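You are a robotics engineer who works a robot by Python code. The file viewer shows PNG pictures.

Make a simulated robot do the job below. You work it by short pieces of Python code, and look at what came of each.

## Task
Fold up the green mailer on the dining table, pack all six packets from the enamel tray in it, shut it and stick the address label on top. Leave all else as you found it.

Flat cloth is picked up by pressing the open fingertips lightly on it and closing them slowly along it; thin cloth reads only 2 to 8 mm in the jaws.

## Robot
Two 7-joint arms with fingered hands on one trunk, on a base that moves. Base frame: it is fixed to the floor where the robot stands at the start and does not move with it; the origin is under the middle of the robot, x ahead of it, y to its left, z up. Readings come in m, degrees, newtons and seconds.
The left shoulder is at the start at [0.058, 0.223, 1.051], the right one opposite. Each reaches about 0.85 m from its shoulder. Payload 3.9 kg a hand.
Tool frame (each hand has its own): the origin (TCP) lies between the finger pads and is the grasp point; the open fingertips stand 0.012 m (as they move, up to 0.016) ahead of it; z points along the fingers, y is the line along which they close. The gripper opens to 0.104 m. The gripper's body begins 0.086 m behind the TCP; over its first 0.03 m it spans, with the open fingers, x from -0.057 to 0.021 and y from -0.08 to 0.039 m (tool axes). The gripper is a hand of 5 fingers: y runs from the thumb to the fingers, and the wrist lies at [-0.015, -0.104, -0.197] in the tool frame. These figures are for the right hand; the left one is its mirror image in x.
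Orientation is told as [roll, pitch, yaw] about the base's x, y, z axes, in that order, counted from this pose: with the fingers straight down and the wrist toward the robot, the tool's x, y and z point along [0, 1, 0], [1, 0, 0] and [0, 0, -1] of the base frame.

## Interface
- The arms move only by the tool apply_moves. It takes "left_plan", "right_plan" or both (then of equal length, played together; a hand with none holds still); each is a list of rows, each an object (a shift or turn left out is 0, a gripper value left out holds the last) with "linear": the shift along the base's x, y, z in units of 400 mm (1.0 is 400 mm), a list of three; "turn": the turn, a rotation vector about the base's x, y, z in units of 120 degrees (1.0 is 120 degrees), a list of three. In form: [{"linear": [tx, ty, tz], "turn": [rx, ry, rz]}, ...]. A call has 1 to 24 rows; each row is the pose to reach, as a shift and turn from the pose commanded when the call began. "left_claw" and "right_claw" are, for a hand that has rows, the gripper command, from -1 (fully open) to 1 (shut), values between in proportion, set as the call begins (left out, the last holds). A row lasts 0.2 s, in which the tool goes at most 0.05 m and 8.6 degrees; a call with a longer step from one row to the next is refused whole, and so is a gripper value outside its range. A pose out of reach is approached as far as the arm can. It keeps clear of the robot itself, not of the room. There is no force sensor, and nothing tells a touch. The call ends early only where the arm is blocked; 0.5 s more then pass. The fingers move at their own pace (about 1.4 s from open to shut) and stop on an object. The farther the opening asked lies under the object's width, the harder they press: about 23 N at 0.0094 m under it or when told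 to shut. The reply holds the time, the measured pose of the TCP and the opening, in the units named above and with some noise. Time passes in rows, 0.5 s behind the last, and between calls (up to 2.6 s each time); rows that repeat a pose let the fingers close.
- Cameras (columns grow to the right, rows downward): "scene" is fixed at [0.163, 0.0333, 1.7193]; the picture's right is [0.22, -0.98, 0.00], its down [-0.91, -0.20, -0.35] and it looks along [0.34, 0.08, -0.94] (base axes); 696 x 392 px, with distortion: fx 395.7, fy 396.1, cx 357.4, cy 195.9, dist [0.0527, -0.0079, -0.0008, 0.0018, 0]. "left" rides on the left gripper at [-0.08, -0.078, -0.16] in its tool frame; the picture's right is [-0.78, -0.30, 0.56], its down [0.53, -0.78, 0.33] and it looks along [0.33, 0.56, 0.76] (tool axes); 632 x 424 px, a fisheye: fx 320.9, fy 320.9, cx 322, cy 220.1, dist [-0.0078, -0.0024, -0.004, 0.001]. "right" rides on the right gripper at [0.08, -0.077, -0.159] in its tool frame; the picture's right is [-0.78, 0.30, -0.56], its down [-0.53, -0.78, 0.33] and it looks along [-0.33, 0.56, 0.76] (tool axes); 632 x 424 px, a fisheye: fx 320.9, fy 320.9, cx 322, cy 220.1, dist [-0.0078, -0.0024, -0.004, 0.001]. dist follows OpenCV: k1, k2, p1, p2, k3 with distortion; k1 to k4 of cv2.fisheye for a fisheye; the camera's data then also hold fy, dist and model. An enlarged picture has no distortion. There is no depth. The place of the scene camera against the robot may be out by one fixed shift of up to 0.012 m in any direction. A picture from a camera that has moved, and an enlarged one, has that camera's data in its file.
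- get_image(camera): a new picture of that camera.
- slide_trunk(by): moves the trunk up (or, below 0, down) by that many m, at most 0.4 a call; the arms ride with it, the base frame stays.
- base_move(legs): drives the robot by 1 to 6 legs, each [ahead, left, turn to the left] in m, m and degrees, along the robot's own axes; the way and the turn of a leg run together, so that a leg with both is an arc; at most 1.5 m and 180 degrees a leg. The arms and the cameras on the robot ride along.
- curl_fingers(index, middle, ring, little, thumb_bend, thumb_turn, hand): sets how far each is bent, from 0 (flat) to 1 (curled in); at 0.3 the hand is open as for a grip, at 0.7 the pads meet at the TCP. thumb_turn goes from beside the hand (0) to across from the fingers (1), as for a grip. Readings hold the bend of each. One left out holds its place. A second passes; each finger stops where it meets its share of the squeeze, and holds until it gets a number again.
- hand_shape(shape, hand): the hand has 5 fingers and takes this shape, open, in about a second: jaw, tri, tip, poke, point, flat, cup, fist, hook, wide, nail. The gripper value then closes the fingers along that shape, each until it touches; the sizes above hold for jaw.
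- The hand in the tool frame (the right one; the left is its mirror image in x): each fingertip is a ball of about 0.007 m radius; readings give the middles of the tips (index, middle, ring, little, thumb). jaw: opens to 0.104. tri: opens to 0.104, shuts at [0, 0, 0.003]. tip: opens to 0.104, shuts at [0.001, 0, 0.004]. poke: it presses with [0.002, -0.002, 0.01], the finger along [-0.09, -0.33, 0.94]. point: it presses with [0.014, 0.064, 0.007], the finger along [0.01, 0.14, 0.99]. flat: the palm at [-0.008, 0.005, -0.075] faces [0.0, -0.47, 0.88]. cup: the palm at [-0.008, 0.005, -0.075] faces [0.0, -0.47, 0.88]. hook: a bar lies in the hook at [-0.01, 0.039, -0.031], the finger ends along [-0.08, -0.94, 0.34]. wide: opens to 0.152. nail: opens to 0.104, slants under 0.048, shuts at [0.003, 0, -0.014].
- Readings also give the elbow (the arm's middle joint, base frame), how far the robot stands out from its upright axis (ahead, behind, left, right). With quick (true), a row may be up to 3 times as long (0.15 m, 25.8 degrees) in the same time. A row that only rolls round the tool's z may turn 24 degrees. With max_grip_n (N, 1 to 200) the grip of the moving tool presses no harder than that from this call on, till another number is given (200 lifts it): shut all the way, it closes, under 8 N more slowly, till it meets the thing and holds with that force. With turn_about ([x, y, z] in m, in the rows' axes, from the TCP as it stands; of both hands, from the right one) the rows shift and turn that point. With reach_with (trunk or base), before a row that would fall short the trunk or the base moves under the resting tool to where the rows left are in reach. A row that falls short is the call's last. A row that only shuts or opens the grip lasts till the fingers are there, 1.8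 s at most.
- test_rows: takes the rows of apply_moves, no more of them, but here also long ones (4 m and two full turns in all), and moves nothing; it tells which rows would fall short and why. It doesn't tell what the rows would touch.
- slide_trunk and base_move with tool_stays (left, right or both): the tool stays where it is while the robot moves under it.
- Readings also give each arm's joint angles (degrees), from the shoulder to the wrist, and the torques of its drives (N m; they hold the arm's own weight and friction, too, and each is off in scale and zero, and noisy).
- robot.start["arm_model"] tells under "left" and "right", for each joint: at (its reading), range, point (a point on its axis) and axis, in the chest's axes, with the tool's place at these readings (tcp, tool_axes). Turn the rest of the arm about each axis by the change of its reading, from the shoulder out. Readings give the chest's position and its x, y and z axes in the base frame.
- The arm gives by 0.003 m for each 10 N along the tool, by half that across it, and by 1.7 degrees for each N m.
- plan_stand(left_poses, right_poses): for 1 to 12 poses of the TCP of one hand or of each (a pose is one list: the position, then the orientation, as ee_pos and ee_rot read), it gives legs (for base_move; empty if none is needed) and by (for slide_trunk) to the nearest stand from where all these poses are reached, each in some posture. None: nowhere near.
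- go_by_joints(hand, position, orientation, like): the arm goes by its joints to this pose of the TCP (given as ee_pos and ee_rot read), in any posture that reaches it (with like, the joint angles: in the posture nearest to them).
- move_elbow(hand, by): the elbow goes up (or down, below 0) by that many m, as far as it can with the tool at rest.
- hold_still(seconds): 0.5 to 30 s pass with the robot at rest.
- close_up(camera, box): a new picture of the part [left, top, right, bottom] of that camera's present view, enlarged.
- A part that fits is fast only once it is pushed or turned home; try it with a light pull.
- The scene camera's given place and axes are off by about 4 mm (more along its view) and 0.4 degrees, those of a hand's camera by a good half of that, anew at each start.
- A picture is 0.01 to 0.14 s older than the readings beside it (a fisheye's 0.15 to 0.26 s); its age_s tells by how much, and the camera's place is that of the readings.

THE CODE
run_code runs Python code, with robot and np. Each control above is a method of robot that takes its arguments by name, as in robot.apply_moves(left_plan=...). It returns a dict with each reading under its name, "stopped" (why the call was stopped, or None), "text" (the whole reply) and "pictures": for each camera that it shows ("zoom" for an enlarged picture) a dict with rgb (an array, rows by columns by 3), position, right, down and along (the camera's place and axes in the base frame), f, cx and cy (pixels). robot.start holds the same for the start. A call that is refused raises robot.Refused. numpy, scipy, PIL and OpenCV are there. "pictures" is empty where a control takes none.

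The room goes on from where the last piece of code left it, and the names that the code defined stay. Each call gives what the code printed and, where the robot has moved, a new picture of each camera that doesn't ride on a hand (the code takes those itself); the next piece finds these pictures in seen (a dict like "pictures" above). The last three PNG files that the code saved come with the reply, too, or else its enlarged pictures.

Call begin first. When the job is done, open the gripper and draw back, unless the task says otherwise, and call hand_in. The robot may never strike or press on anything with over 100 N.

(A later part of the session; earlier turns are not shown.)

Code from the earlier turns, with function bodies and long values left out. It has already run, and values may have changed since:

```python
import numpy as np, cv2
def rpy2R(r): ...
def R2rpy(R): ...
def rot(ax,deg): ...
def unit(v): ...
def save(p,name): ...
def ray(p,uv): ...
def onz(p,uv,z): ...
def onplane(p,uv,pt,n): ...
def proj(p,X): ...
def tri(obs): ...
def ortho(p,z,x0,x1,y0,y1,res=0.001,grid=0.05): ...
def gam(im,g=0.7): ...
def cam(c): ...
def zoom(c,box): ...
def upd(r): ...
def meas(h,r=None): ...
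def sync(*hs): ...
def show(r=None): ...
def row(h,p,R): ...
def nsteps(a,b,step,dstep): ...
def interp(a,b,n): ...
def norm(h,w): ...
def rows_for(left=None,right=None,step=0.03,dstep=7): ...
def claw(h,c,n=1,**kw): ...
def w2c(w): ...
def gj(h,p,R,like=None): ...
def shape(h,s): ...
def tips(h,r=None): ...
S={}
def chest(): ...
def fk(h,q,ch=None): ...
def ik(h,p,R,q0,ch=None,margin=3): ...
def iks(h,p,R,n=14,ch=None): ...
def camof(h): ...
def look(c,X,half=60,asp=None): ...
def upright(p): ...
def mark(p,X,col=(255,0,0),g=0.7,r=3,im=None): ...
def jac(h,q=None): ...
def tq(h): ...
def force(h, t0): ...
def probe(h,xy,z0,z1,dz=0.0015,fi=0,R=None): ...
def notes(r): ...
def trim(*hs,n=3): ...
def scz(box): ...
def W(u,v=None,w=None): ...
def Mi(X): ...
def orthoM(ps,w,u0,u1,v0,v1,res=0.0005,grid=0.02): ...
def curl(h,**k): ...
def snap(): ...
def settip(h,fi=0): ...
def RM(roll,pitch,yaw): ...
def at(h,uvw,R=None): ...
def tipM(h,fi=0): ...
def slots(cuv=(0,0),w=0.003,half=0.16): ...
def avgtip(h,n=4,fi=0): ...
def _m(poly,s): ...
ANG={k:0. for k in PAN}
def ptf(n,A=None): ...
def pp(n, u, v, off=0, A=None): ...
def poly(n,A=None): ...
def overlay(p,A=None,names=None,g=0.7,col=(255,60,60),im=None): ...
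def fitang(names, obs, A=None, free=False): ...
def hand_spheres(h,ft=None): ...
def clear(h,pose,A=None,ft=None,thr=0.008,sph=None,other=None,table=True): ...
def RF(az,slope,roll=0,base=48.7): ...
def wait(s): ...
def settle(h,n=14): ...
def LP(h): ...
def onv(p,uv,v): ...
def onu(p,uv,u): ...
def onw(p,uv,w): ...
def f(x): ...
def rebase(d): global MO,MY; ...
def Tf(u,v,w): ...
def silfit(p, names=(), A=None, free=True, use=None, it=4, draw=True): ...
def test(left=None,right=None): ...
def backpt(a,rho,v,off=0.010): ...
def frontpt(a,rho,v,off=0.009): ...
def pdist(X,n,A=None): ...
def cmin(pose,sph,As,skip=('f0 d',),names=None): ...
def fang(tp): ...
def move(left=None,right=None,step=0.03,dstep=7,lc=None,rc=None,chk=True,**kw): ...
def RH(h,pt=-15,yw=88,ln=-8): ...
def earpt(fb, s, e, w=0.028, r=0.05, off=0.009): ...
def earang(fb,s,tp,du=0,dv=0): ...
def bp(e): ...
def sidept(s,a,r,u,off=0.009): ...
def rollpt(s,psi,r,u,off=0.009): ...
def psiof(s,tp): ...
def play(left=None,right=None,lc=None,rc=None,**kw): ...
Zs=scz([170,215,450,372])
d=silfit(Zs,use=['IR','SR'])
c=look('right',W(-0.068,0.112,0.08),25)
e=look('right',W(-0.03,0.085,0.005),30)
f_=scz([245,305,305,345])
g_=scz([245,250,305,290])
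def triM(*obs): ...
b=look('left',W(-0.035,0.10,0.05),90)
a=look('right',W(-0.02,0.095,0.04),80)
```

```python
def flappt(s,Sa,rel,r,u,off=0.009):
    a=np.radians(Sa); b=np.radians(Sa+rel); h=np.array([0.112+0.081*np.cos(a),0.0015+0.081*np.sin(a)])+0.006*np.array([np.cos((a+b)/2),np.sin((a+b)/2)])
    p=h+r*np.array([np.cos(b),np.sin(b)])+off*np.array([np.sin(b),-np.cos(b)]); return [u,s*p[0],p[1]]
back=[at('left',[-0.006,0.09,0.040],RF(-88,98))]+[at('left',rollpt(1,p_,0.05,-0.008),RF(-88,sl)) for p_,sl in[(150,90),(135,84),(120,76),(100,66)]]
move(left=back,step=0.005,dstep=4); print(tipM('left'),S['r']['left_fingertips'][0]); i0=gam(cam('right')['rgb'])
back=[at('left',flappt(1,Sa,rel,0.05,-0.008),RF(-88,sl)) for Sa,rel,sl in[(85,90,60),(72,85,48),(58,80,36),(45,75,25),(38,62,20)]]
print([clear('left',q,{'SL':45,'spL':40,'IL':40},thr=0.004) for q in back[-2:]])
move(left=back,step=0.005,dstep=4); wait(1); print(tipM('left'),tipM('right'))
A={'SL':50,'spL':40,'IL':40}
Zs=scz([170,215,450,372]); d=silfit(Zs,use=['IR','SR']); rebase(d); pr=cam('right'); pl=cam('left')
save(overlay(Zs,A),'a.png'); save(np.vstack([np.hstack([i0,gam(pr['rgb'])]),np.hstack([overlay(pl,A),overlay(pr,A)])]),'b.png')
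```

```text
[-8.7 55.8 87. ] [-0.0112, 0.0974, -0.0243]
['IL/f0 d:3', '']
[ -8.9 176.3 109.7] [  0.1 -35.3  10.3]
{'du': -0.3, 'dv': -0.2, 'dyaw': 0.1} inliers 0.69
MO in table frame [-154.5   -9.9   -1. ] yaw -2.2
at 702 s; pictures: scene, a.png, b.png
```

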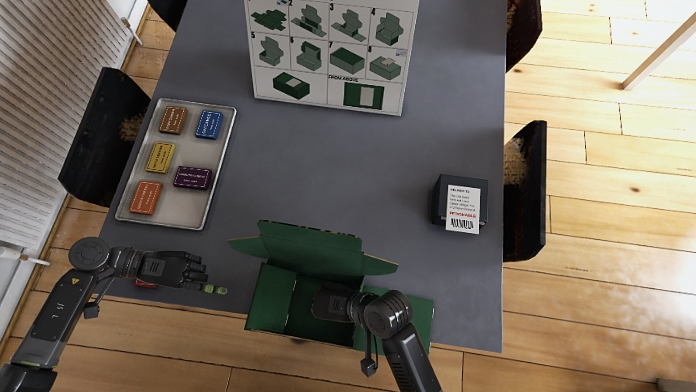

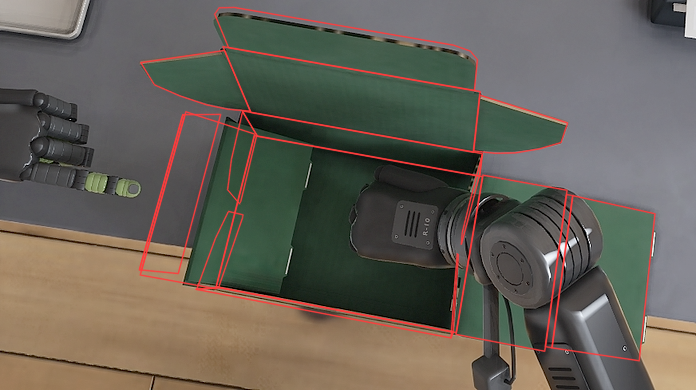

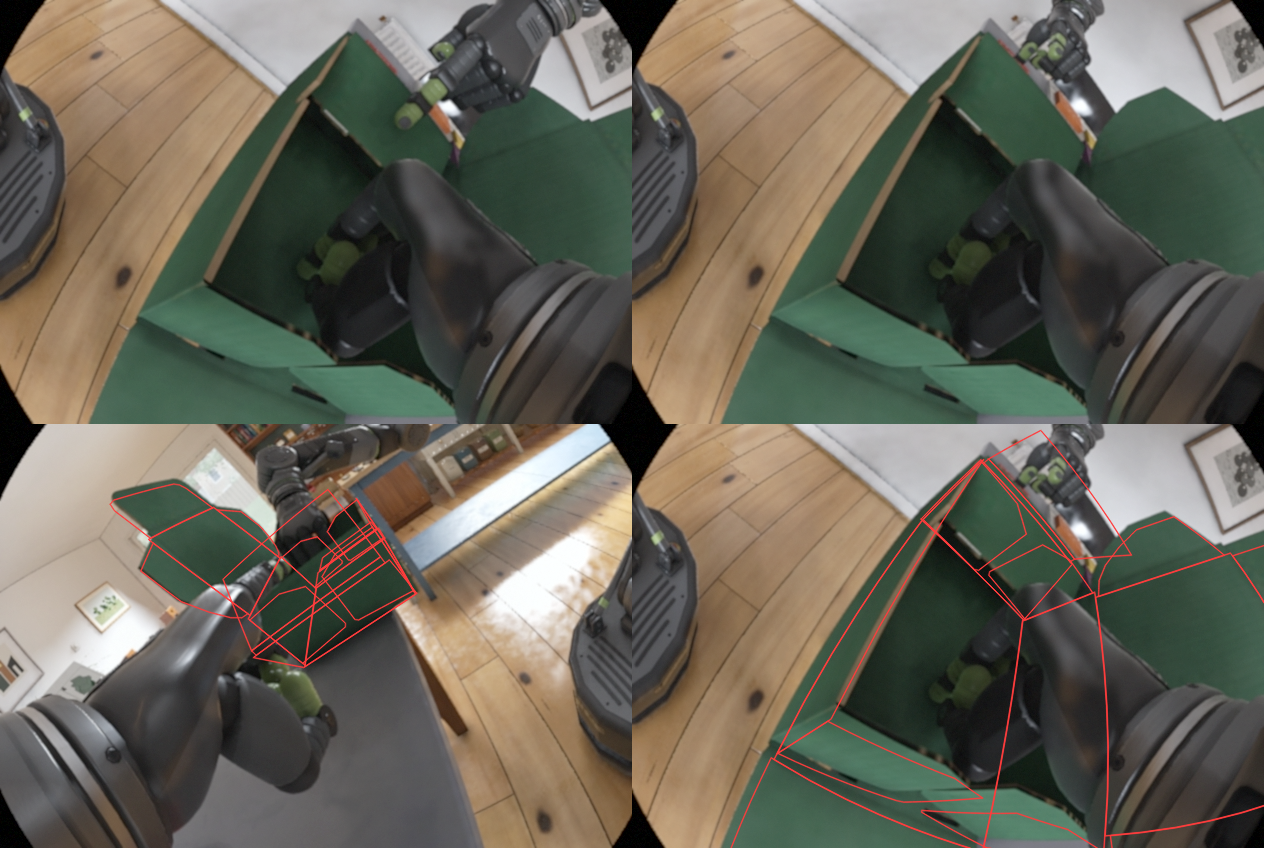

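```python
r_=fitang(['SL','IL'],[(Zs,('SL',-72,193),(185,284)),(Zs,('SL',72,193),(229,117)),(Zs,('IL',65,277.5),(312,146)),(pr,('IL',-65,277.5),(945-632,521-424)),(pr,('SL',-72,193),(982-632,457-424))],{'SL':82,'spL':65,'IL':50}); print(r_)
ANG.update(spL=65,B=85,lid=-4,F=89,**r_[0])
move(left=at('left',[-0.008,0.17,0.20],RF(-88,30)),step=0.025); shape('left','jaw'); claw('left',-1); settle('left'); show()
JAW={}
for c_ in (-1,-0.6,-0.3,0,0.3,0.6,0.85):
    claw('left',c_); wait(0.5); JAW[c_]=np.array(S['r']['left_fingertips']); print(c_,S['r']['left_width'],JAW[c_][[0,1,2,3,4]].round(4).tolist())
claw('left',-0.6)
```

```text
({'SL': 84.5, 'IL': 54.7}, array([1.4, 1.6, 2.8, 1.7, 4.9]))
left [0.31, 0.3, 0.3, 0.33, 0.3, 0.97] [-0.0059  0.0578  0.0029]
left [0.214  0.4075 0.9068] [0.3, -19.0, -85.6] w 0.1014 err [-0.7 -1.9  2.1] 0.4 q [73.7, 47.1, -54.5, 66.8, -57.6, 85.1, 105.5] elb [-0.08, 0.5927, 1.0152]
right [0.2285 0.1183 0.7736] [-6.7, -7.4, 94.1] w 0.0 err [-1.   4.5 18. ] 1.6 q [51.5, 20.3, -38.3, 80.1, 74.8, -76.4, -58.3] elb [-0.0131, -0.1784, 0.8843]
t 707.6 stopped None
-1 0.1014 [[-0.0059, 0.0578, 0.0029], [0.0116, 0.0583, 0.003], [0.0266, 0.0595, 0.0007], [0.0421, 0.0531, -0.0182], [-0.0001, -0.0595, 0.0021]]
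-0.6 0.0823 [[-0.006, 0.0478, 0.0039], [0.0114, 0.0489, 0.0036], [0.0267, 0.0496, 0.0], [0.0432, 0.0481, -0.0135], [0.0003, -0.049, 0.0025]]
-0.3 0.0675 [[-0.0054, 0.0412, 0.004], [0.0109, 0.0408, 0.0045], [0.0274, 0.0421, 0.0006], [0.0433, 0.0443, -0.0134], [-0.0003, -0.0409, 0.0027]]
0 0.0519 [[-0.006, 0.0327, 0.0048], [0.0111, 0.0338, 0.0038], [0.0282, 0.0342, -0.0002], [0.0422, 0.036, -0.0133], [0.0001, -0.0341, 0.0031]]
0.3 0.0367 [[-0.0056, 0.0242, 0.0042], [0.0104, 0.0259, 0.0043], [0.0267, 0.0263, -0.001], [0.0429, 0.0278, -0.0116], [0.0004, -0.0261, 0.0032]]
0.6 0.0224 [[-0.0057, 0.0169, 0.0044], [0.0116, 0.017, 0.0037], [0.0272, 0.0177, -0.0001], [0.0429, 0.0193, -0.0125], [-0.0003, -0.0188, 0.0029]]
0.85 0.0072 [[-0.0062, 0.011, 0.0043], [0.0111, 0.0105, 0.0032], [0.0269, 0.011, 0.0015], [0.0414, 0.0143, -0.0126], [-0.0003, -0.0127, 0.003]]
at 721 s; pictures: scene
```

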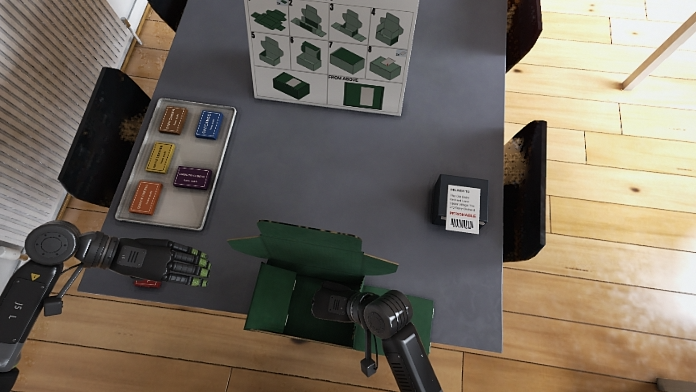

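```python
def jawtips(h,opening):
    c_=w2c(opening); ks=sorted(JAW); A_=np.array([JAW[k] for k in ks]); out=np.array([[np.interp(c_,ks,A_[:,i,j]) for j in range(3)] for i in range(5)])
    return out*([1,1,1] if h=='left' else [-1,1,1])
def pinch(h,T,Fg,u):
    s=1 if h=='left' else -1; T=np.array(T,float)/1000; Fg=np.array(Fg,float)/1000; dd=T-Fg; op=np.linalg.norm(dd)-0.0148
    pt=np.degrees(np.arctan2(dd[1],dd[0])); R=RM(0,pt,-90*s); m=(T+Fg)/2
    return (W([u,s*m[0],m[1]])-R@[0,0,0.0035],R),op
PP=[(108,(136,66),(50,88)),(114,(129,58),(52,74)),(122,(125,52),(54,62)),(135,(123,46),(60,50)),(150,(122,42),(69,40)),(165,(121,38),(83,34)),(180,(120.5,35),(97.5,33))]
pq=[pinch('left',T,Fg,-0.012) for _,T,Fg in PP]
up=(pq[0][0][0]+[0,0,0.07],pq[0][0][1])
print(test(left=[up]+[q for q,_ in pq]))
for (ps_,_,_),(q,op) in zip(PP,pq): print(ps_,round(op,4),R2rpy(q[1]).round(0),clear('left',q,{'SL':min(90,84+(ps_-108)/10),'spL':ps_/2,'IL':ps_/2+5},ft=jawtips('left',op),thr=0.006,other=meas('right')))
move(right=at('right',[0.002,-0.039,0.002]),step=0.003)
claw('left',w2c(pq[0][1])); move(left=[up],step=0.025); move(left=pq[0][0],step=0.01); print([tipM('left',i).tolist() for i in range(5)],tipM('right'))
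save(np.hstack([overlay(cam('left'),names=['SL','IL']),overlay(cam('right'),names=['SL','IL'])]),'b.png')
```

```text
every row is in reach
108 0.074 [  0. -14. -88.] 
114 0.0638 [  0. -12. -88.] SL/th d:2 IL/f0 d:5 IL/f1 d:5
122 0.0569 [  0.  -8. -88.] SL/th d:0 IL/f0 d:2 IL/f1 d:3 SL/th m:5
135 0.0483 [  0.  -4. -88.] SL/th d:0 IL/f0 d:3 IL/f1 d:4 SL/th m:5
150 0.0382 [  0.   2. -88.] SL/th d:0 SL/th m:5 IL/f0 d:5
165 0.0234 [  0.   6. -88.] SL/th d:0 IL/f0 d:4 IL/f1 d:5 SL/th m:6
180 0.0083 [  0.   5. -88.] eFL/f1 d:-4 eFL/f0 d:-3 eBL/f2 d:0 SL/th d:0 eFL/f0 m:2 eBL/f1 d:2 IL/th d:2 IL/f0 d:3 IL/f1 d:3 IL/f2 d:3 eBL/f3 d:5 SL/f0 d:5 SL/f1 d:5 SL/f2 d:5
[[-18.6, 51.2, 87.9], [-2.4, 50.2, 89.0], [14.9, 51.0, 91.7], [30.0, 52.9, 107.4], [-13.2, 137.3, 67.2]] [  0.8 -33.9  11.3]
at 728 s; pictures: scene, b.png
```

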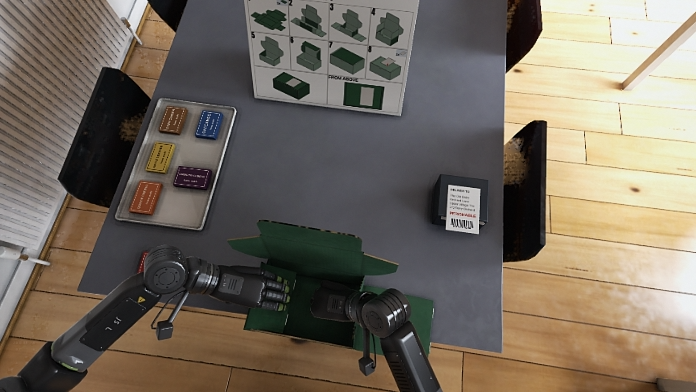

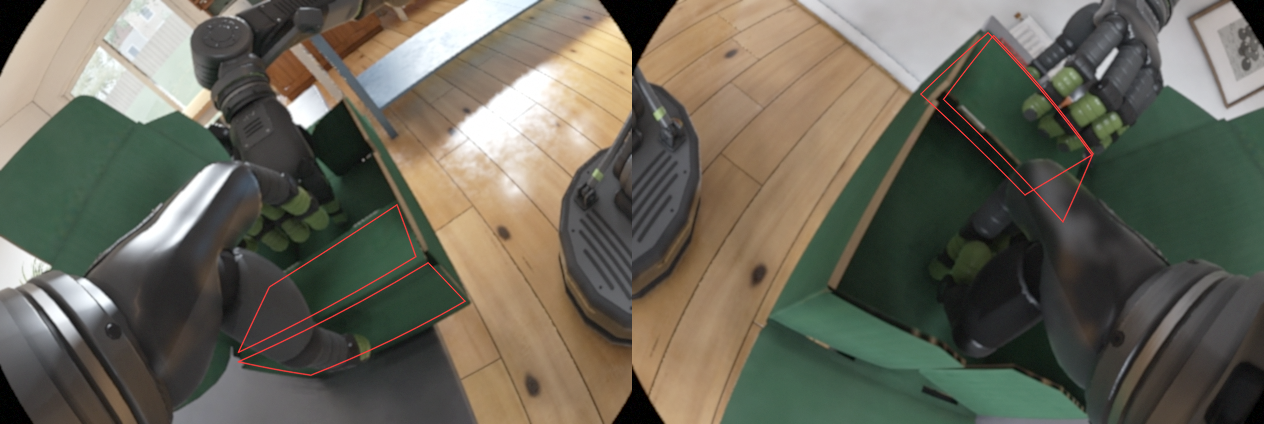

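```python
def pinch_run(h,PPs,u,sub=2):
    for i in range(1,len(PPs)):
        for k in range(1,sub+1):
            t=k/sub; T=np.array(PPs[i-1][1])*(1-t)+np.array(PPs[i][1])*t; Fg=np.array(PPs[i-1][2])*(1-t)+np.array(PPs[i][2])*t
            q,op=pinch(h,T,Fg,u); move(**{h:q,h[0]+'c':w2c(op)},step=0.004,dstep=3,chk=False)
        o='left' if h=='right' else 'right'
        print(PPs[i][0],S['r'][h+'_width'],[tipM(h,j).tolist() for j in (0,1,2,4)],tipM(o))
pinch_run('left',PP[:5],-0.012)
b=look('left',W(-0.035,0.10,0.05),100); a=look('right',W(-0.02,0.095,0.04),80); save(gam(np.hstack([b['rgb'],a['rgb']])),'b.png')
```

```text
114 0.0639 [[-18.9, 50.3, 75.1], [-2.4, 50.7, 75.3], [13.4, 50.8, 78.9], [-12.8, 127.9, 59.2]] [  0.7 -34.2  11.3]
122 0.0562 [[-19.7, 53.6, 62.9], [-2.7, 52.9, 62.2], [13.7, 52.8, 66.9], [-13.7, 124.6, 52.9]] [  0.8 -34.3  11.3]
135 0.0476 [[-20.2, 58.6, 53.4], [-4.4, 58.3, 53.1], [12.0, 61.7, 56.9], [-13.9, 120.5, 48.4]] [  0.8 -34.3  11.3]
150 0.0382 [[-19.4, 69.8, 42.8], [-2.8, 69.0, 44.1], [14.0, 73.6, 46.7], [-13.3, 121.3, 46.4]] [  0.8 -34.3  11.3]
at 735 s; pictures: scene, b.png
```

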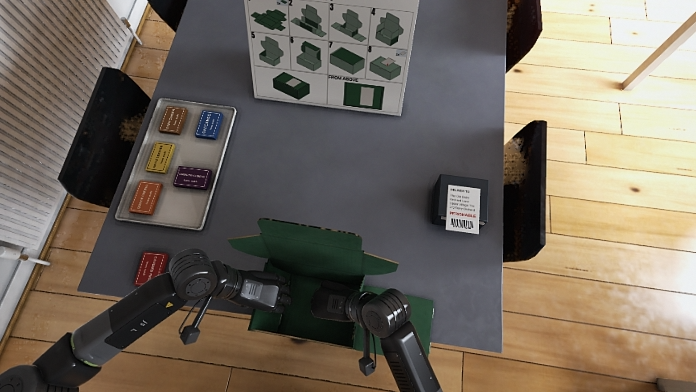

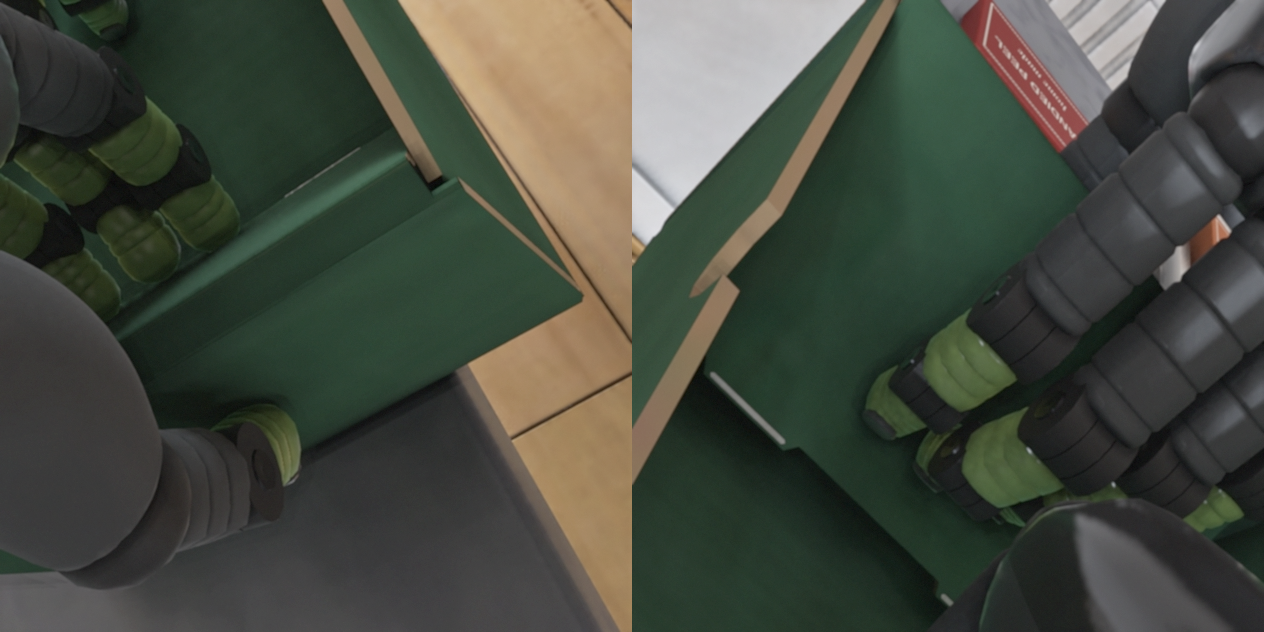

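```python
pinch_run('left',PP[4:6],-0.012,sub=3)
b=look('left',W(-0.035,0.10,0.05),100); a=look('right',W(-0.02,0.095,0.04),80); i1=np.hstack([b['rgb'],a['rgb']])
pinch_run('left',PP[5:7],-0.012,sub=3); show()
b=look('left',W(-0.035,0.10,0.05),100); a=look('right',W(-0.02,0.095,0.04),80); save(cv2.resize(gam(np.vstack([i1,np.hstack([b['rgb'],a['rgb']])])),(1000,1000)),'b.png')
```

```text
165 0.029 [[-19.7, 79.4, 39.1], [-2.1, 76.5, 39.4], [13.4, 79.5, 42.6], [-13.8, 119.2, 43.7]] [  0.7 -34.6  11.3]
180 0.0275 [[-20.3, 81.9, 37.8], [-3.0, 79.9, 37.2], [13.3, 81.2, 42.2], [-14.0, 119.8, 41.6]] [  2.  -34.6  10.9]
left [0.2062 0.2583 0.802 ] [0.5, 4.1, -88.1] w 0.0275 err [-1.6 -5.9  5.5] 1.2 q [76.2, 32.4, -72.9, 79.9, -82.8, 70.6, 128.2] elb [-0.0291, 0.5342, 1.0021]
right [0.2296 0.1177 0.7737] [-6.3, -6.8, 94.0] w 0.0 err [-0.1 -0.3  9.1] 0.9 q [51.9, 19.9, -38.8, 80.1, 74.1, -76.8, -57.3] elb [-0.0088, -0.177, 0.8847]
t 739.2 stopped None
at 739 s; pictures: scene, b.png
```

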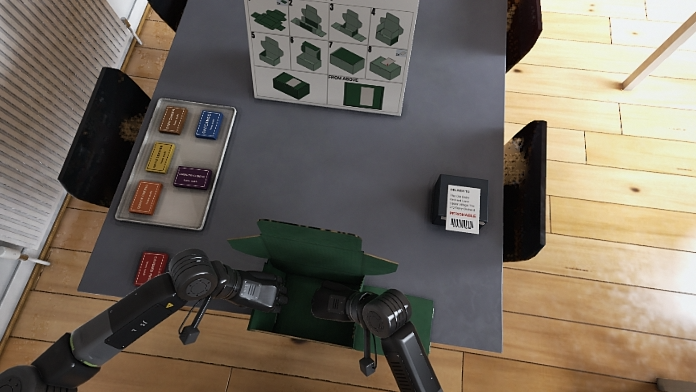

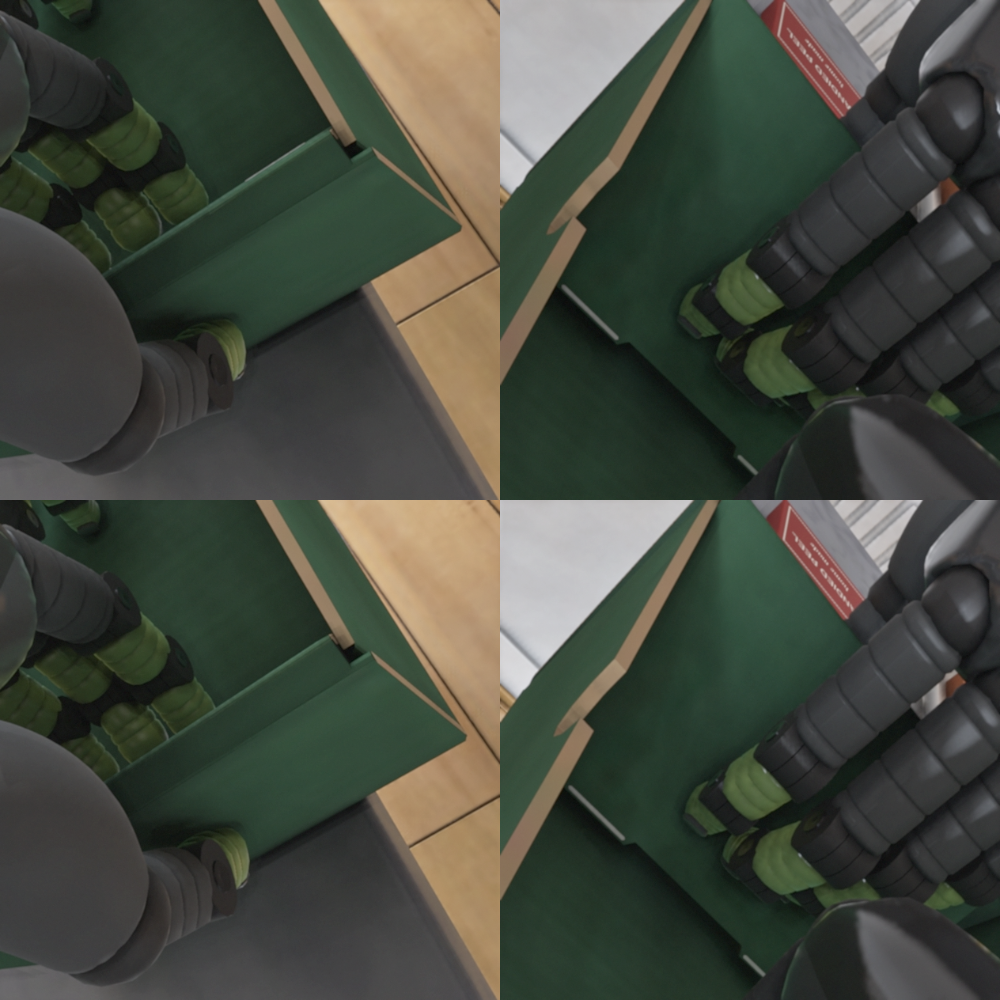

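```python
a=look('left',W(-0.068,0.110,0.08),28); c=look('right',W(-0.068,0.110,0.08),25); e=look('right',W(-0.035,0.085,0.005),30); f_=scz([245,305,305,345])
save(gam(np.vstack([np.hstack([a['rgb'],c['rgb']]),np.hstack([e['rgb'],cv2.copyMakeBorder(f_['rgb'][:,:632],0,242,0,0,0)])]),0.5),'a.png')
```

```text
at 739 s; pictures: a.png
```

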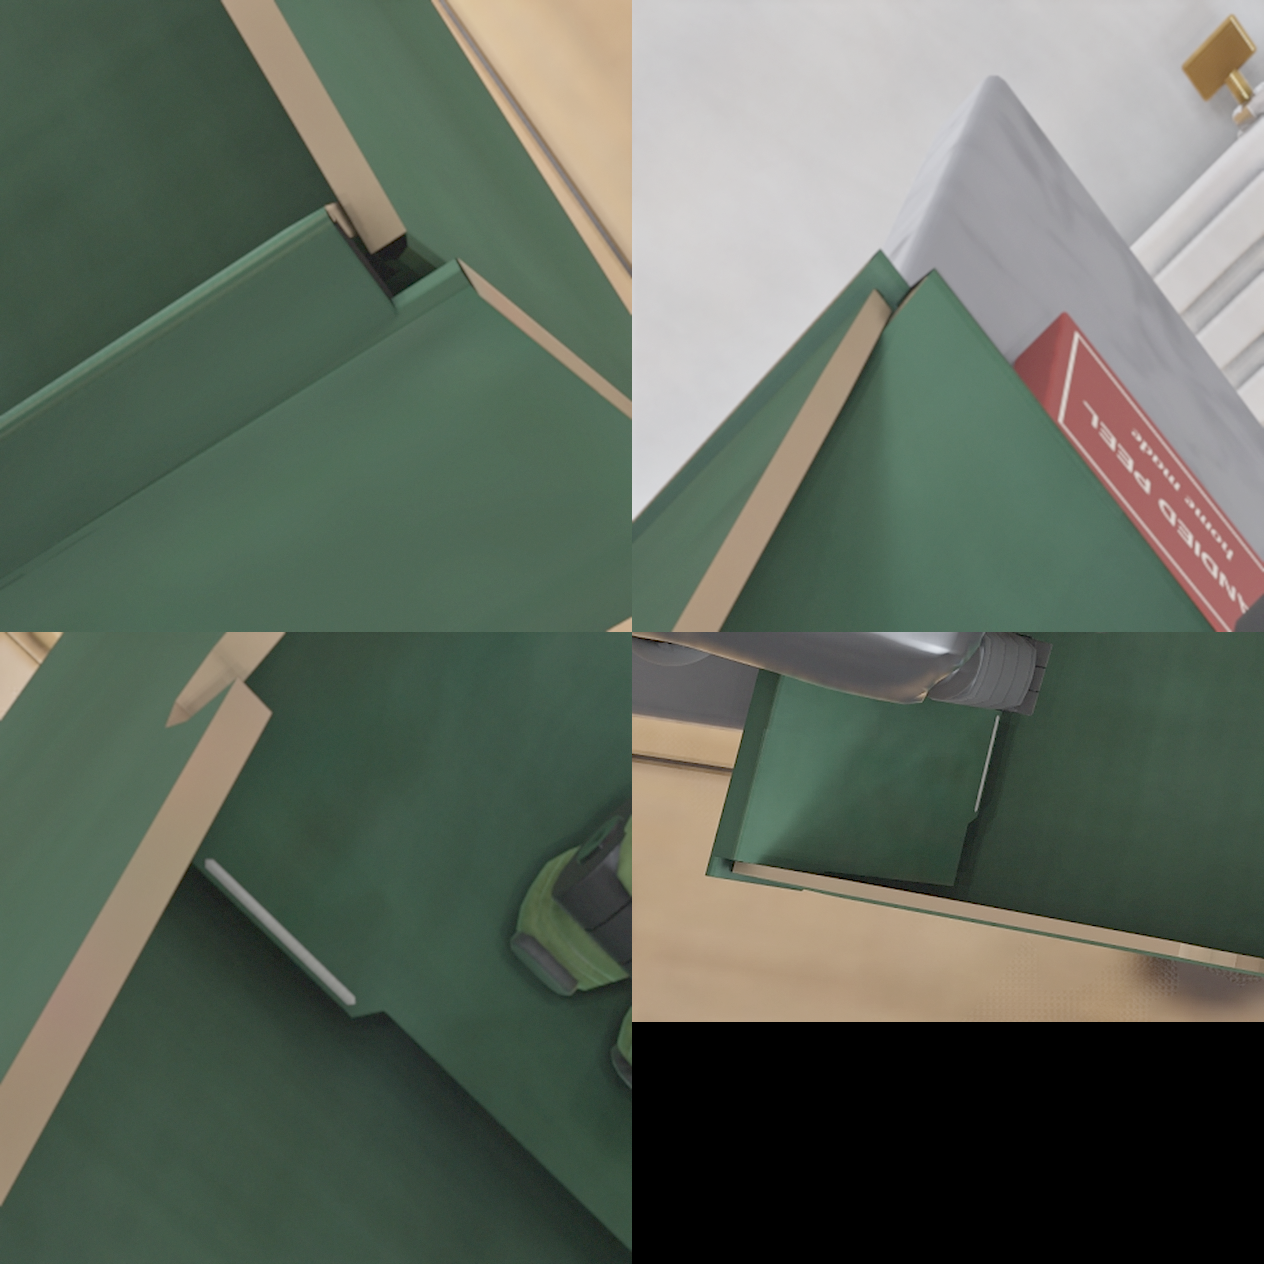

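```python
print('tab',triM((f_,(365,85)),(e,(354,369))),triM((f_,(344,178)),(e,(208,229))))
print('F corner',triM((a,(406,233)),(c,(243,288))),triM((f_,(100,240)),(c,(243,288))))
print('wall corner in',triM((a,(458,259)),(c,(248,250))))
print('flap corner',triM((a,(326,206)),(c,(302,269))),triM((f_,(108,228)),(c,(302,269))))
print('tab on floor plane',onw(e,[(354,384)],0.003),onw(f_,[(368,80)],0.003), 'flap corner',onw(f_,[(321,253)],0.006))
Zs=scz([170,215,450,372]); d=silfit(Zs,use=['IR','SR']); save(overlay(Zs,{'SL':90,'spL':65,'IL':95}),'a.png')
```

```text
tab (array([-31. ,  76. ,  10.5]), [0.0032, 0.0032]) (array([-52.2,  75.3,  10.9]), [0.0032, 0.0032])
F corner (array([-75.6, 109.5,  78.3]), [0.0021, 0.0021]) (array([-74.6, 109.9,  77.7]), [0.003, 0.003])
wall corner in (array([-77.4, 113.2,  79.5]), [0.0019, 0.0019])
flap corner (array([-73.3, 107.9,  83.7]), [0.002, 0.002]) (array([-72.1, 107.5,  83.3]), [0.0032, 0.0032])
tab on floor plane [-30.3  86.    3. ] [-26.4  76.2   3. ] flap corner [-66.1  76.9   6. ]
{'du': 0.5, 'dv': 0.2, 'dyaw': -0.1} inliers 0.69
at 739 s; pictures: a.png
```

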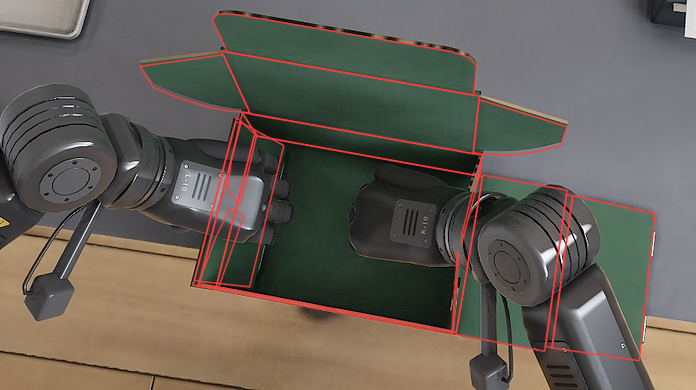

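```python
q,op=pinch('left',(121,42),(70,40),-0.012); move(left=q,lc=w2c(op),step=0.004,dstep=3); print(S['r']['left_width'])
move(right=[at('right',[0.0,-0.035,0.03]),at('right',[-0.03,-0.03,0.058]),at('right',[-0.052,-0.03,0.058])],step=0.01)
ims=[]
for u in (-0.060,-0.064,-0.068):
    move(right=at('right',[u,-0.03,0.058]),step=0.002); print(u,tipM('right'))
    a=look('left',W(-0.070,0.108,0.08),22); ims.append(cv2.resize(gam(a['rgb'],0.5),(420,420)))
save(np.hstack(ims),'a.png')
```

```text
0.0379
-0.06 [-62.1 -28.5  58.9]
-0.064 [-64.1 -28.9  58.8]
-0.068 [-66.9 -26.6  57.5]
at 747 s; pictures: scene, a.png
```

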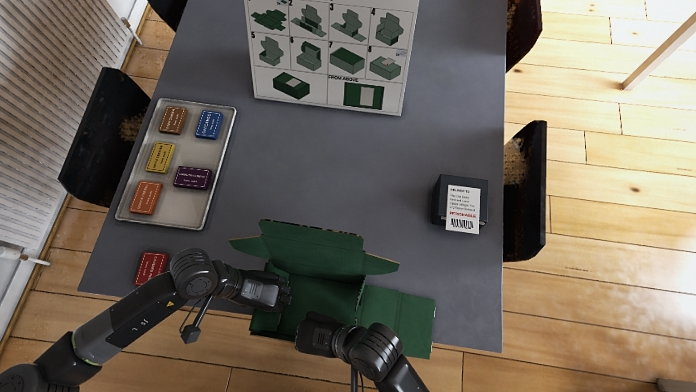

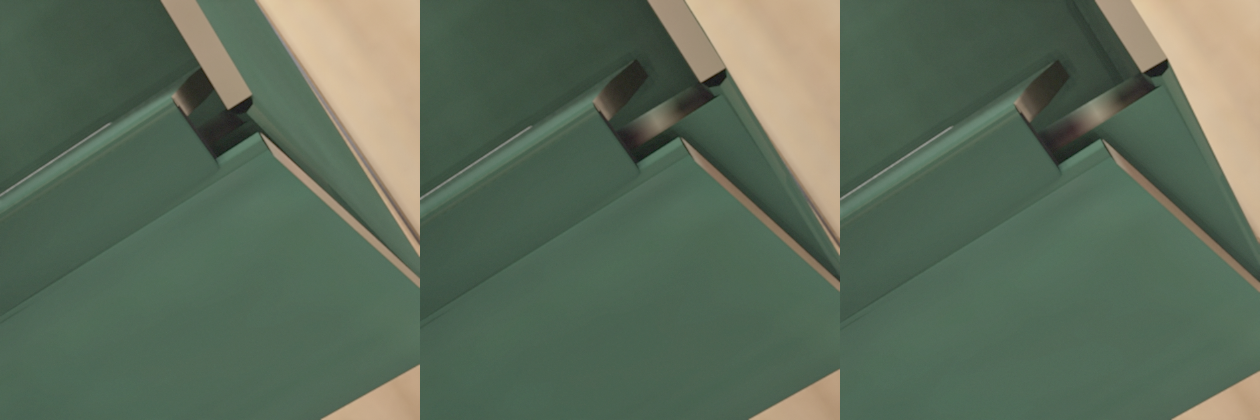

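```python
move(right=at('right',[-0.0615,-0.03,0.058]),step=0.002)
pinch_run('left',PP[4:6],-0.012,sub=3)
a=look('left',W(-0.070,0.108,0.08),22); i1=a['rgb']; i2=look('right',W(-0.02,0.095,0.03),70)['rgb']
pinch_run('left',PP[5:7],-0.012,sub=3); show()
a=look('left',W(-0.070,0.108,0.08),22); c=look('right',W(-0.02,0.095,0.03),70)
save(cv2.resize(gam(np.vstack([np.hstack([i1,i2]),np.hstack([a['rgb'],c['rgb']])]),0.55),(900,900)),'a.png')
f_=scz([235,245,330,345]); save(gam(f_['rgb'],0.55),'b.png')
```

```text
165 0.0256 [[-21.5, 80.3, 37.2], [-3.9, 80.1, 35.8], [12.4, 81.7, 41.0], [-15.0, 116.3, 41.5]] [-62.6 -27.9  58.9]
180 0.0221 [[-20.0, 88.2, 34.3], [-2.6, 89.3, 35.8], [12.6, 90.7, 39.0], [-14.6, 121.8, 40.0]] [-62.6 -27.8  59. ]
left [0.2056 0.263  0.7995] [-0.2, 4.6, -87.7] w 0.0221 err [-2.2 -1.2  3. ] 0.4 q [76.2, 32.7, -73.1, 80.0, -82.8, 71.1, 128.6] elb [-0.0278, 0.5301, 0.9989]
right [0.1646 0.1243 0.8217] [-6.1, -6.0, 93.9] w 0.0 err [-1.2  0.1  1.1] 0.1 q [49.2, 24.2, -38.4, 100.2, 72.6, -81.2, -42.0] elb [-0.0263, -0.1981, 0.881]
t 752.8 stopped None
at 753 s; pictures: scene, a.png, b.png
```

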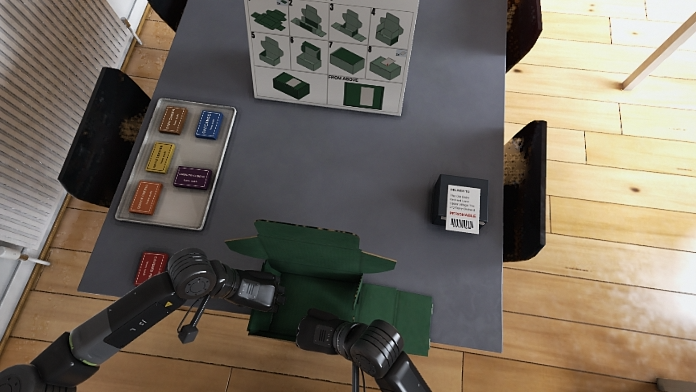

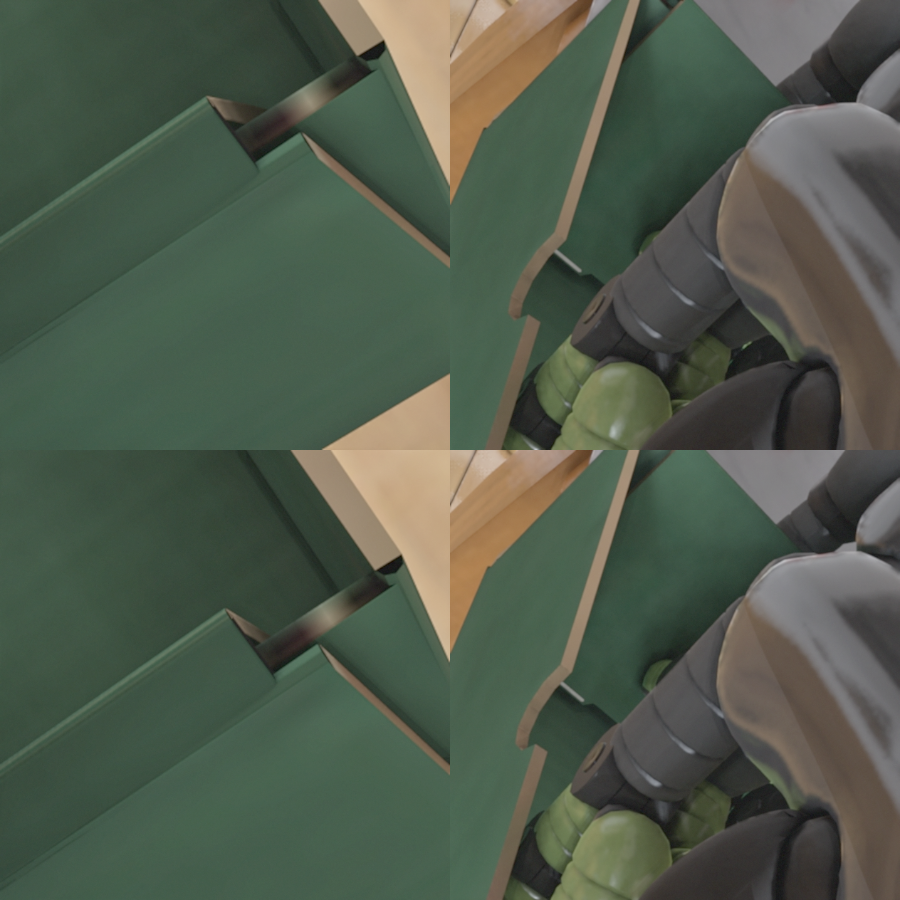

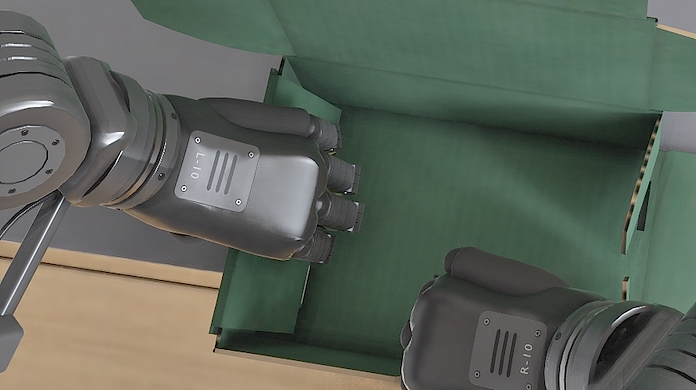

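```python
e=look('right',W(-0.03,0.092,0.004),18); f_=scz([245,305,305,345]); g_=scz([245,250,305,290])
Zs=scz([170,215,450,372]); d=silfit(Zs,use=['IR','SR']); rebase(d)
save(gam(np.vstack([g_['rgb'],f_['rgb']]),0.5),'a.png'); save(gam(e['rgb'],0.45),'b.png')
```

```text
{'du': 0.6, 'dv': 2.3, 'dyaw': 1.7} inliers 0.72
MO in table frame [-153.8   -7.6   -1. ] yaw -0.5
at 753 s; pictures: a.png, b.png
```

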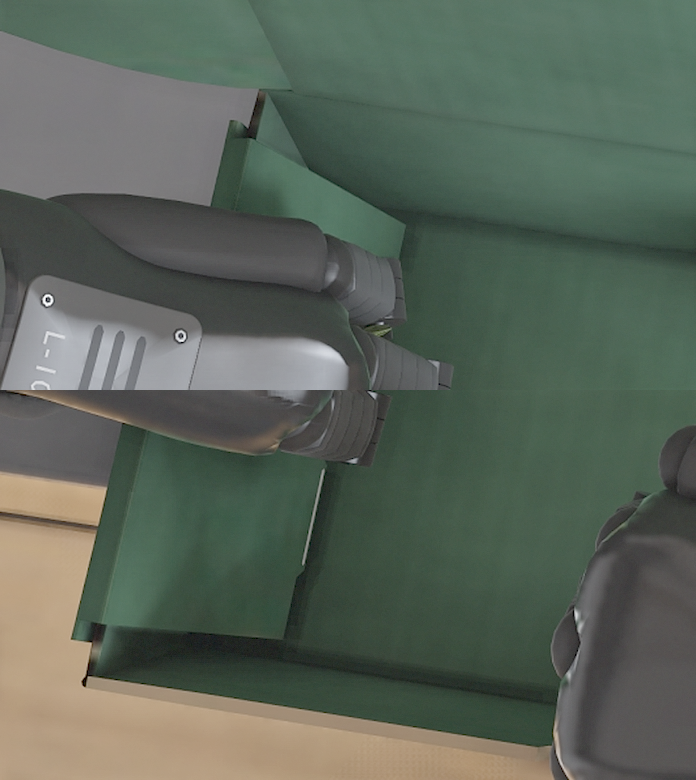

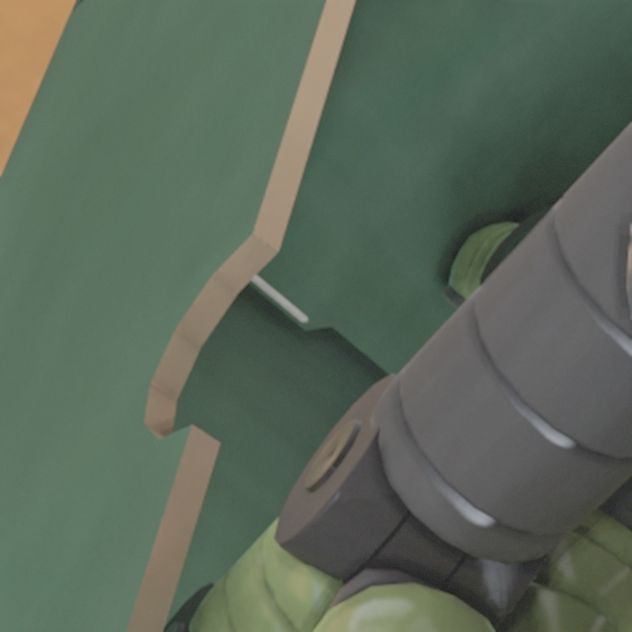

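```python
print('tab',triM((f_,(322,80)),(e,(307,319))),onw(f_,(322,80),0.004),onw(f_,(286,248),0.006),onw(g_,(405,226),0.006))
print('corners',onw(f_,[(72,248),(104,236),(85,290)],0.082),onw(g_,[(231,120),(250,138),(262,90)],0.082))
print([tipM('left',j).tolist() for j in range(5)])
```

```text
tab (array([-28.9,  87.2,   3.3]), [0.003, 0.003]) [-26.5  85.2   4. ] [-64.6  84.8   6. ] [65.5 85.1  6. ]
corners [[-71.5 113.9  82. ]
 [-68.1 107.7  82. ]
 [-79.4 109.1  82. ]] [[ 72.7 113.3  82. ]
 [ 69.3 108.1  82. ]
 [ 80.5 107.9  82. ]]
[[-18.0, 86.5, 34.3], [-0.6, 87.0, 35.8], [14.7, 88.0, 39.0], [30.7, 86.8, 51.3], [-11.6, 119.9, 40.0]]
at 753 s; pictures: none, as the robot has not moved
```

```python
Rh=RH('right',-6,90,-6)
move(right=[at('right',[-0.04,-0.03,0.058],Rh),at('right',[0.0,-0.036,0.04]),at('right',[0.002,-0.036,0.017])],step=0.01); tr=tq('right'); move(right=at('right',[0.002,-0.036,0.001]),step=0.004); print(tipM('right'))
q,op=pinch('left',(123,38),(76,36),-0.010); move(left=q,lc=w2c(op),step=0.004,dstep=3); print(S['r']['left_width'])
q,op=pinch('left',(122,19),(73,20),-0.010); move(left=q,lc=w2c(op),step=0.004,dstep=3); print(S['r']['left_width'],[tipM('left',j).tolist() for j in range(5)])
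PP2=[(160,(122,19),(73,20)),(165,(120.5,18),(81,18)),(170,(120,18),(88,17))]
pinch_run('left',PP2,-0.010,sub=2)
claw('left',1,n=4); print(S['r']['left_width'],[tipM('left',j).tolist() for j in range(5)]); show()
e=look('right',W(-0.03,0.095,0.02),50); a=look('left',W(-0.070,0.108,0.08),30); save(gam(np.hstack([a['rgb'],e['rgb']]),0.5),'b.png')
```

```text
[  0.1 -33.3  11.3]
0.0339
0.0334 [[-17.7, 73.2, 21.4], [-0.6, 72.9, 21.5], [15.8, 74.6, 25.0], [30.3, 74.8, 37.8], [-12.3, 121.1, 20.9]]
165 0.0253 [[-15.9, 84.3, 20.7], [0.6, 83.9, 20.5], [18.2, 83.3, 23.6], [-9.9, 120.8, 22.1]] [  2.7 -34.9  10.7]
170 0.0213 [[-18.1, 88.9, 19.6], [-0.6, 88.0, 19.6], [16.4, 88.5, 22.5], [-11.6, 120.8, 20.7]] [  1.9 -34.3   9.8]
0.0163 [[-18.2, 90.4, 20.1], [-1.7, 90.6, 19.4], [14.2, 90.7, 22.3], [30.8, 90.2, 35.4], [-12.0, 118.0, 21.5]]
left [0.2049 0.2625 0.7824] [0.0, 1.8, -86.1] w 0.0163 err [-2.5  1.2  2.4] 0.3 q [73.1, 33.3, -72.2, 79.1, -82.3, 67.8, 126.7] elb [-0.0331, 0.5342, 0.9885]
right [0.2316 0.1258 0.7727] [-6.4, -6.6, 94.0] w 0.0 err [0.5 2.4 9.1] 0.8 q [52.3, 19.2, -39.1, 79.5, 73.8, -76.6, -57.2] elb [-0.0083, -0.1716, 0.8878]
t 764.5 stopped None
at 764 s; pictures: scene, b.png
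```

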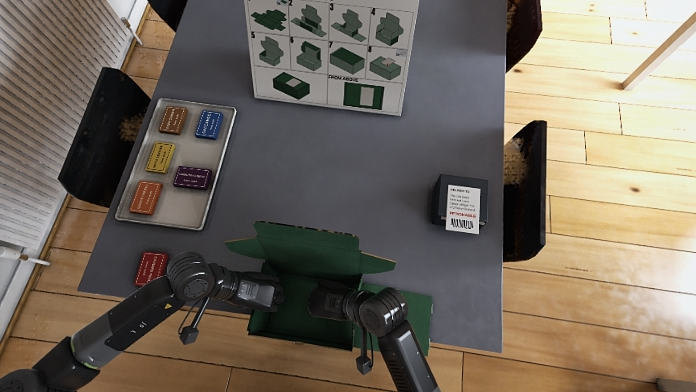

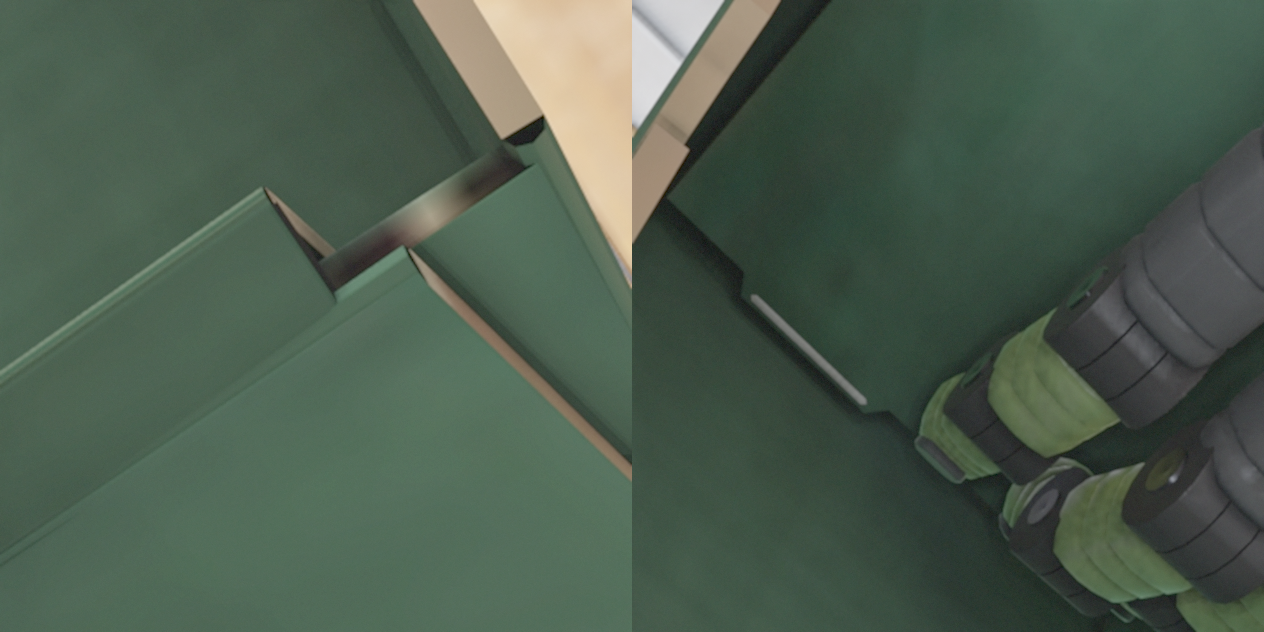

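```python
q,op=pinch('left',(121,19),(82,19),-0.002); move(left=pinch('left',(121,19),(82,19),-0.010)[0],lc=w2c(op),step=0.004); move(left=q,step=0.003); print(S['r']['left_width'],[tipM('left',j).tolist() for j in (0,3,4)])
move(right=at('right',[0.002,-0.036,0.03]),step=0.005)
move(right=[at('right',[0.0,-0.04,0.12]),at('right',[-0.07,-0.04,0.15],RM(0,-10,55)),at('right',[-0.09,0.0,0.15],RM(0,-10,25))],step=0.025)
shape('right','fist'); settle('right'); print(S['r']['right_fingertips'])
C,r_,nm=hand_spheres('right')
for i in range(4): print(i,[C[k].round(3).tolist() for k in range(len(nm)) if nm[k]=='f%d m'%i][::3])
print([C[k].round(3).tolist() for k in range(len(nm)) if nm[k].startswith('th')][4::2])
c=proj(camof('left'),meas('right')[0])[0]; print(c)
save(gam(look('left',meas('right')[0]+[0,0,0.03],90)['rgb']),'a.png')
```

```text
0.0247 [[-9.3, 83.2, 20.3], [38.5, 85.6, 35.3], [-4.8, 120.6, 21.0]]
right [1.0, 1.0, 1.0, 1.0, 0.85, 0.85] [ 0.0063 -0.0048 -0.057 ]
[[0.0063, -0.0048, -0.057], [-0.0098, -0.0071, -0.0571], [-0.0258, -0.0099, -0.0618], [-0.0371, -0.0103, -0.0673], [0.0197, 0.0177, -0.0184]]
0 [[0.005, 0.033, -0.042], [0.006, 0.006, -0.039]]
1 [[-0.011, 0.029, -0.037], [-0.011, 0.001, -0.037]]
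2 [[-0.027, 0.026, -0.042], [-0.027, -0.001, -0.043]]
3 [[-0.042, 0.024, -0.056], [-0.039, 0.001, -0.052]]
[[0.022, -0.029, -0.065], [0.023, -0.023, -0.056], [0.023, -0.011, -0.04], [0.023, -0.005, -0.031], [0.021, 0.01, -0.023]]
[260.836  -37.4847]
at 776 s; pictures: scene, a.png
```

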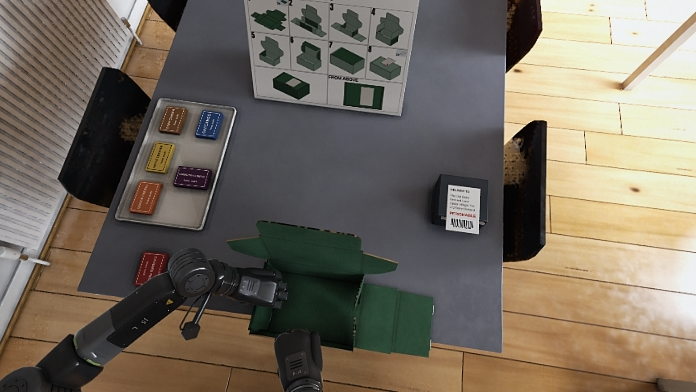

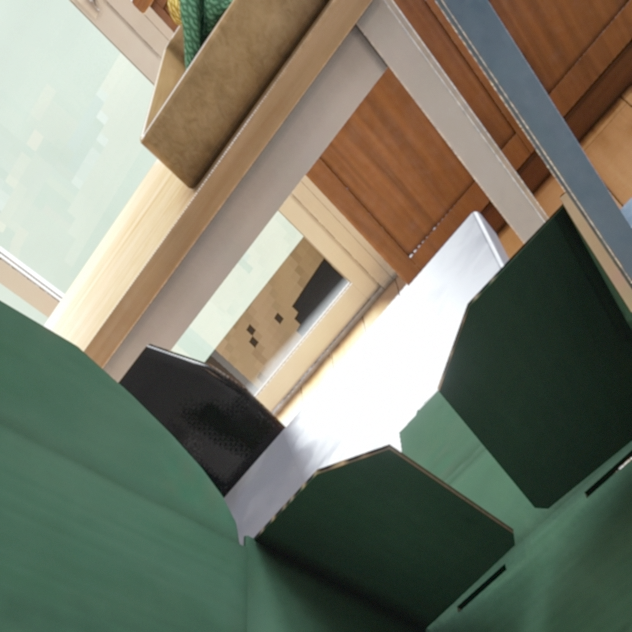

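```python
ANG.update(SL=90,spL=65,IL=103,F=83,eFL=90,eBL=90)
KN_=np.array([-0.014,0.020,-0.031]); sph=hand_spheres('right'); C2,r2,n2=hand_spheres('left'); Y=meas('left')[0]+C2@meas('left')[1].T
best=[]
for az in (0,10,20,30):
  for pt in (-5,-10,-15,-22):
    for u in (-0.052,-0.058):
      R_=RM(0,pt,az); p_=W([u,0.108,0.094])-R_@KN_; X=p_+sph[0]@R_.T
      D=np.linalg.norm(X[:,None]-Y[None],axis=2)-r2[None]-sph[1][:,None]; i,j=np.unravel_index(D.argmin(),D.shape)
      best.append((round(float(D.min())*1000,1),az,pt,u,sph[2][i],n2[j],round(float(cmin((p_,R_),sph,[{}],skip=(),names=['F']))*1000,1)))
for b_ in sorted(best)[::-1][:14]: print(b_)
```

```text
(20.4, 10, -22, -0.058, 'f0 p', 'th p', 2.8)
(18.6, 10, -15, -0.058, 'f0 p', 'th p', 5.1)
(18.3, 20, -22, -0.058, 'f3 p', 'palm', 2.8)
(17.3, 10, -10, -0.058, 'f0 p', 'th p', 6.8)
(17.2, 0, -22, -0.058, 'f0 p', 'th p', 3.1)
(15.9, 10, -5, -0.058, 'f3 p', 'palm', 8.5)
(15.5, 20, -15, -0.058, 'f3 p', 'palm', 5.2)
(15.4, 0, -15, -0.058, 'f0 p', 'th p', 5.4)
(14.5, 10, -22, -0.052, 'f0 p', 'th p', 5.1)
(14.1, 0, -10, -0.058, 'f0 p', 'th p', 7.1)
(13.6, 30, -22, -0.058, 'f3 p', 'palm', 3.0)
(13.5, 20, -10, -0.058, 'f3 p', 'palm', 6.9)
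(12.9, 0, -5, -0.058, 'f0 p', 'th p', 8.8)
(12.7, 10, -15, -0.052, 'f0 p', 'th p', 7.2)
at 776 s; pictures: none, as the robot has not moved
```

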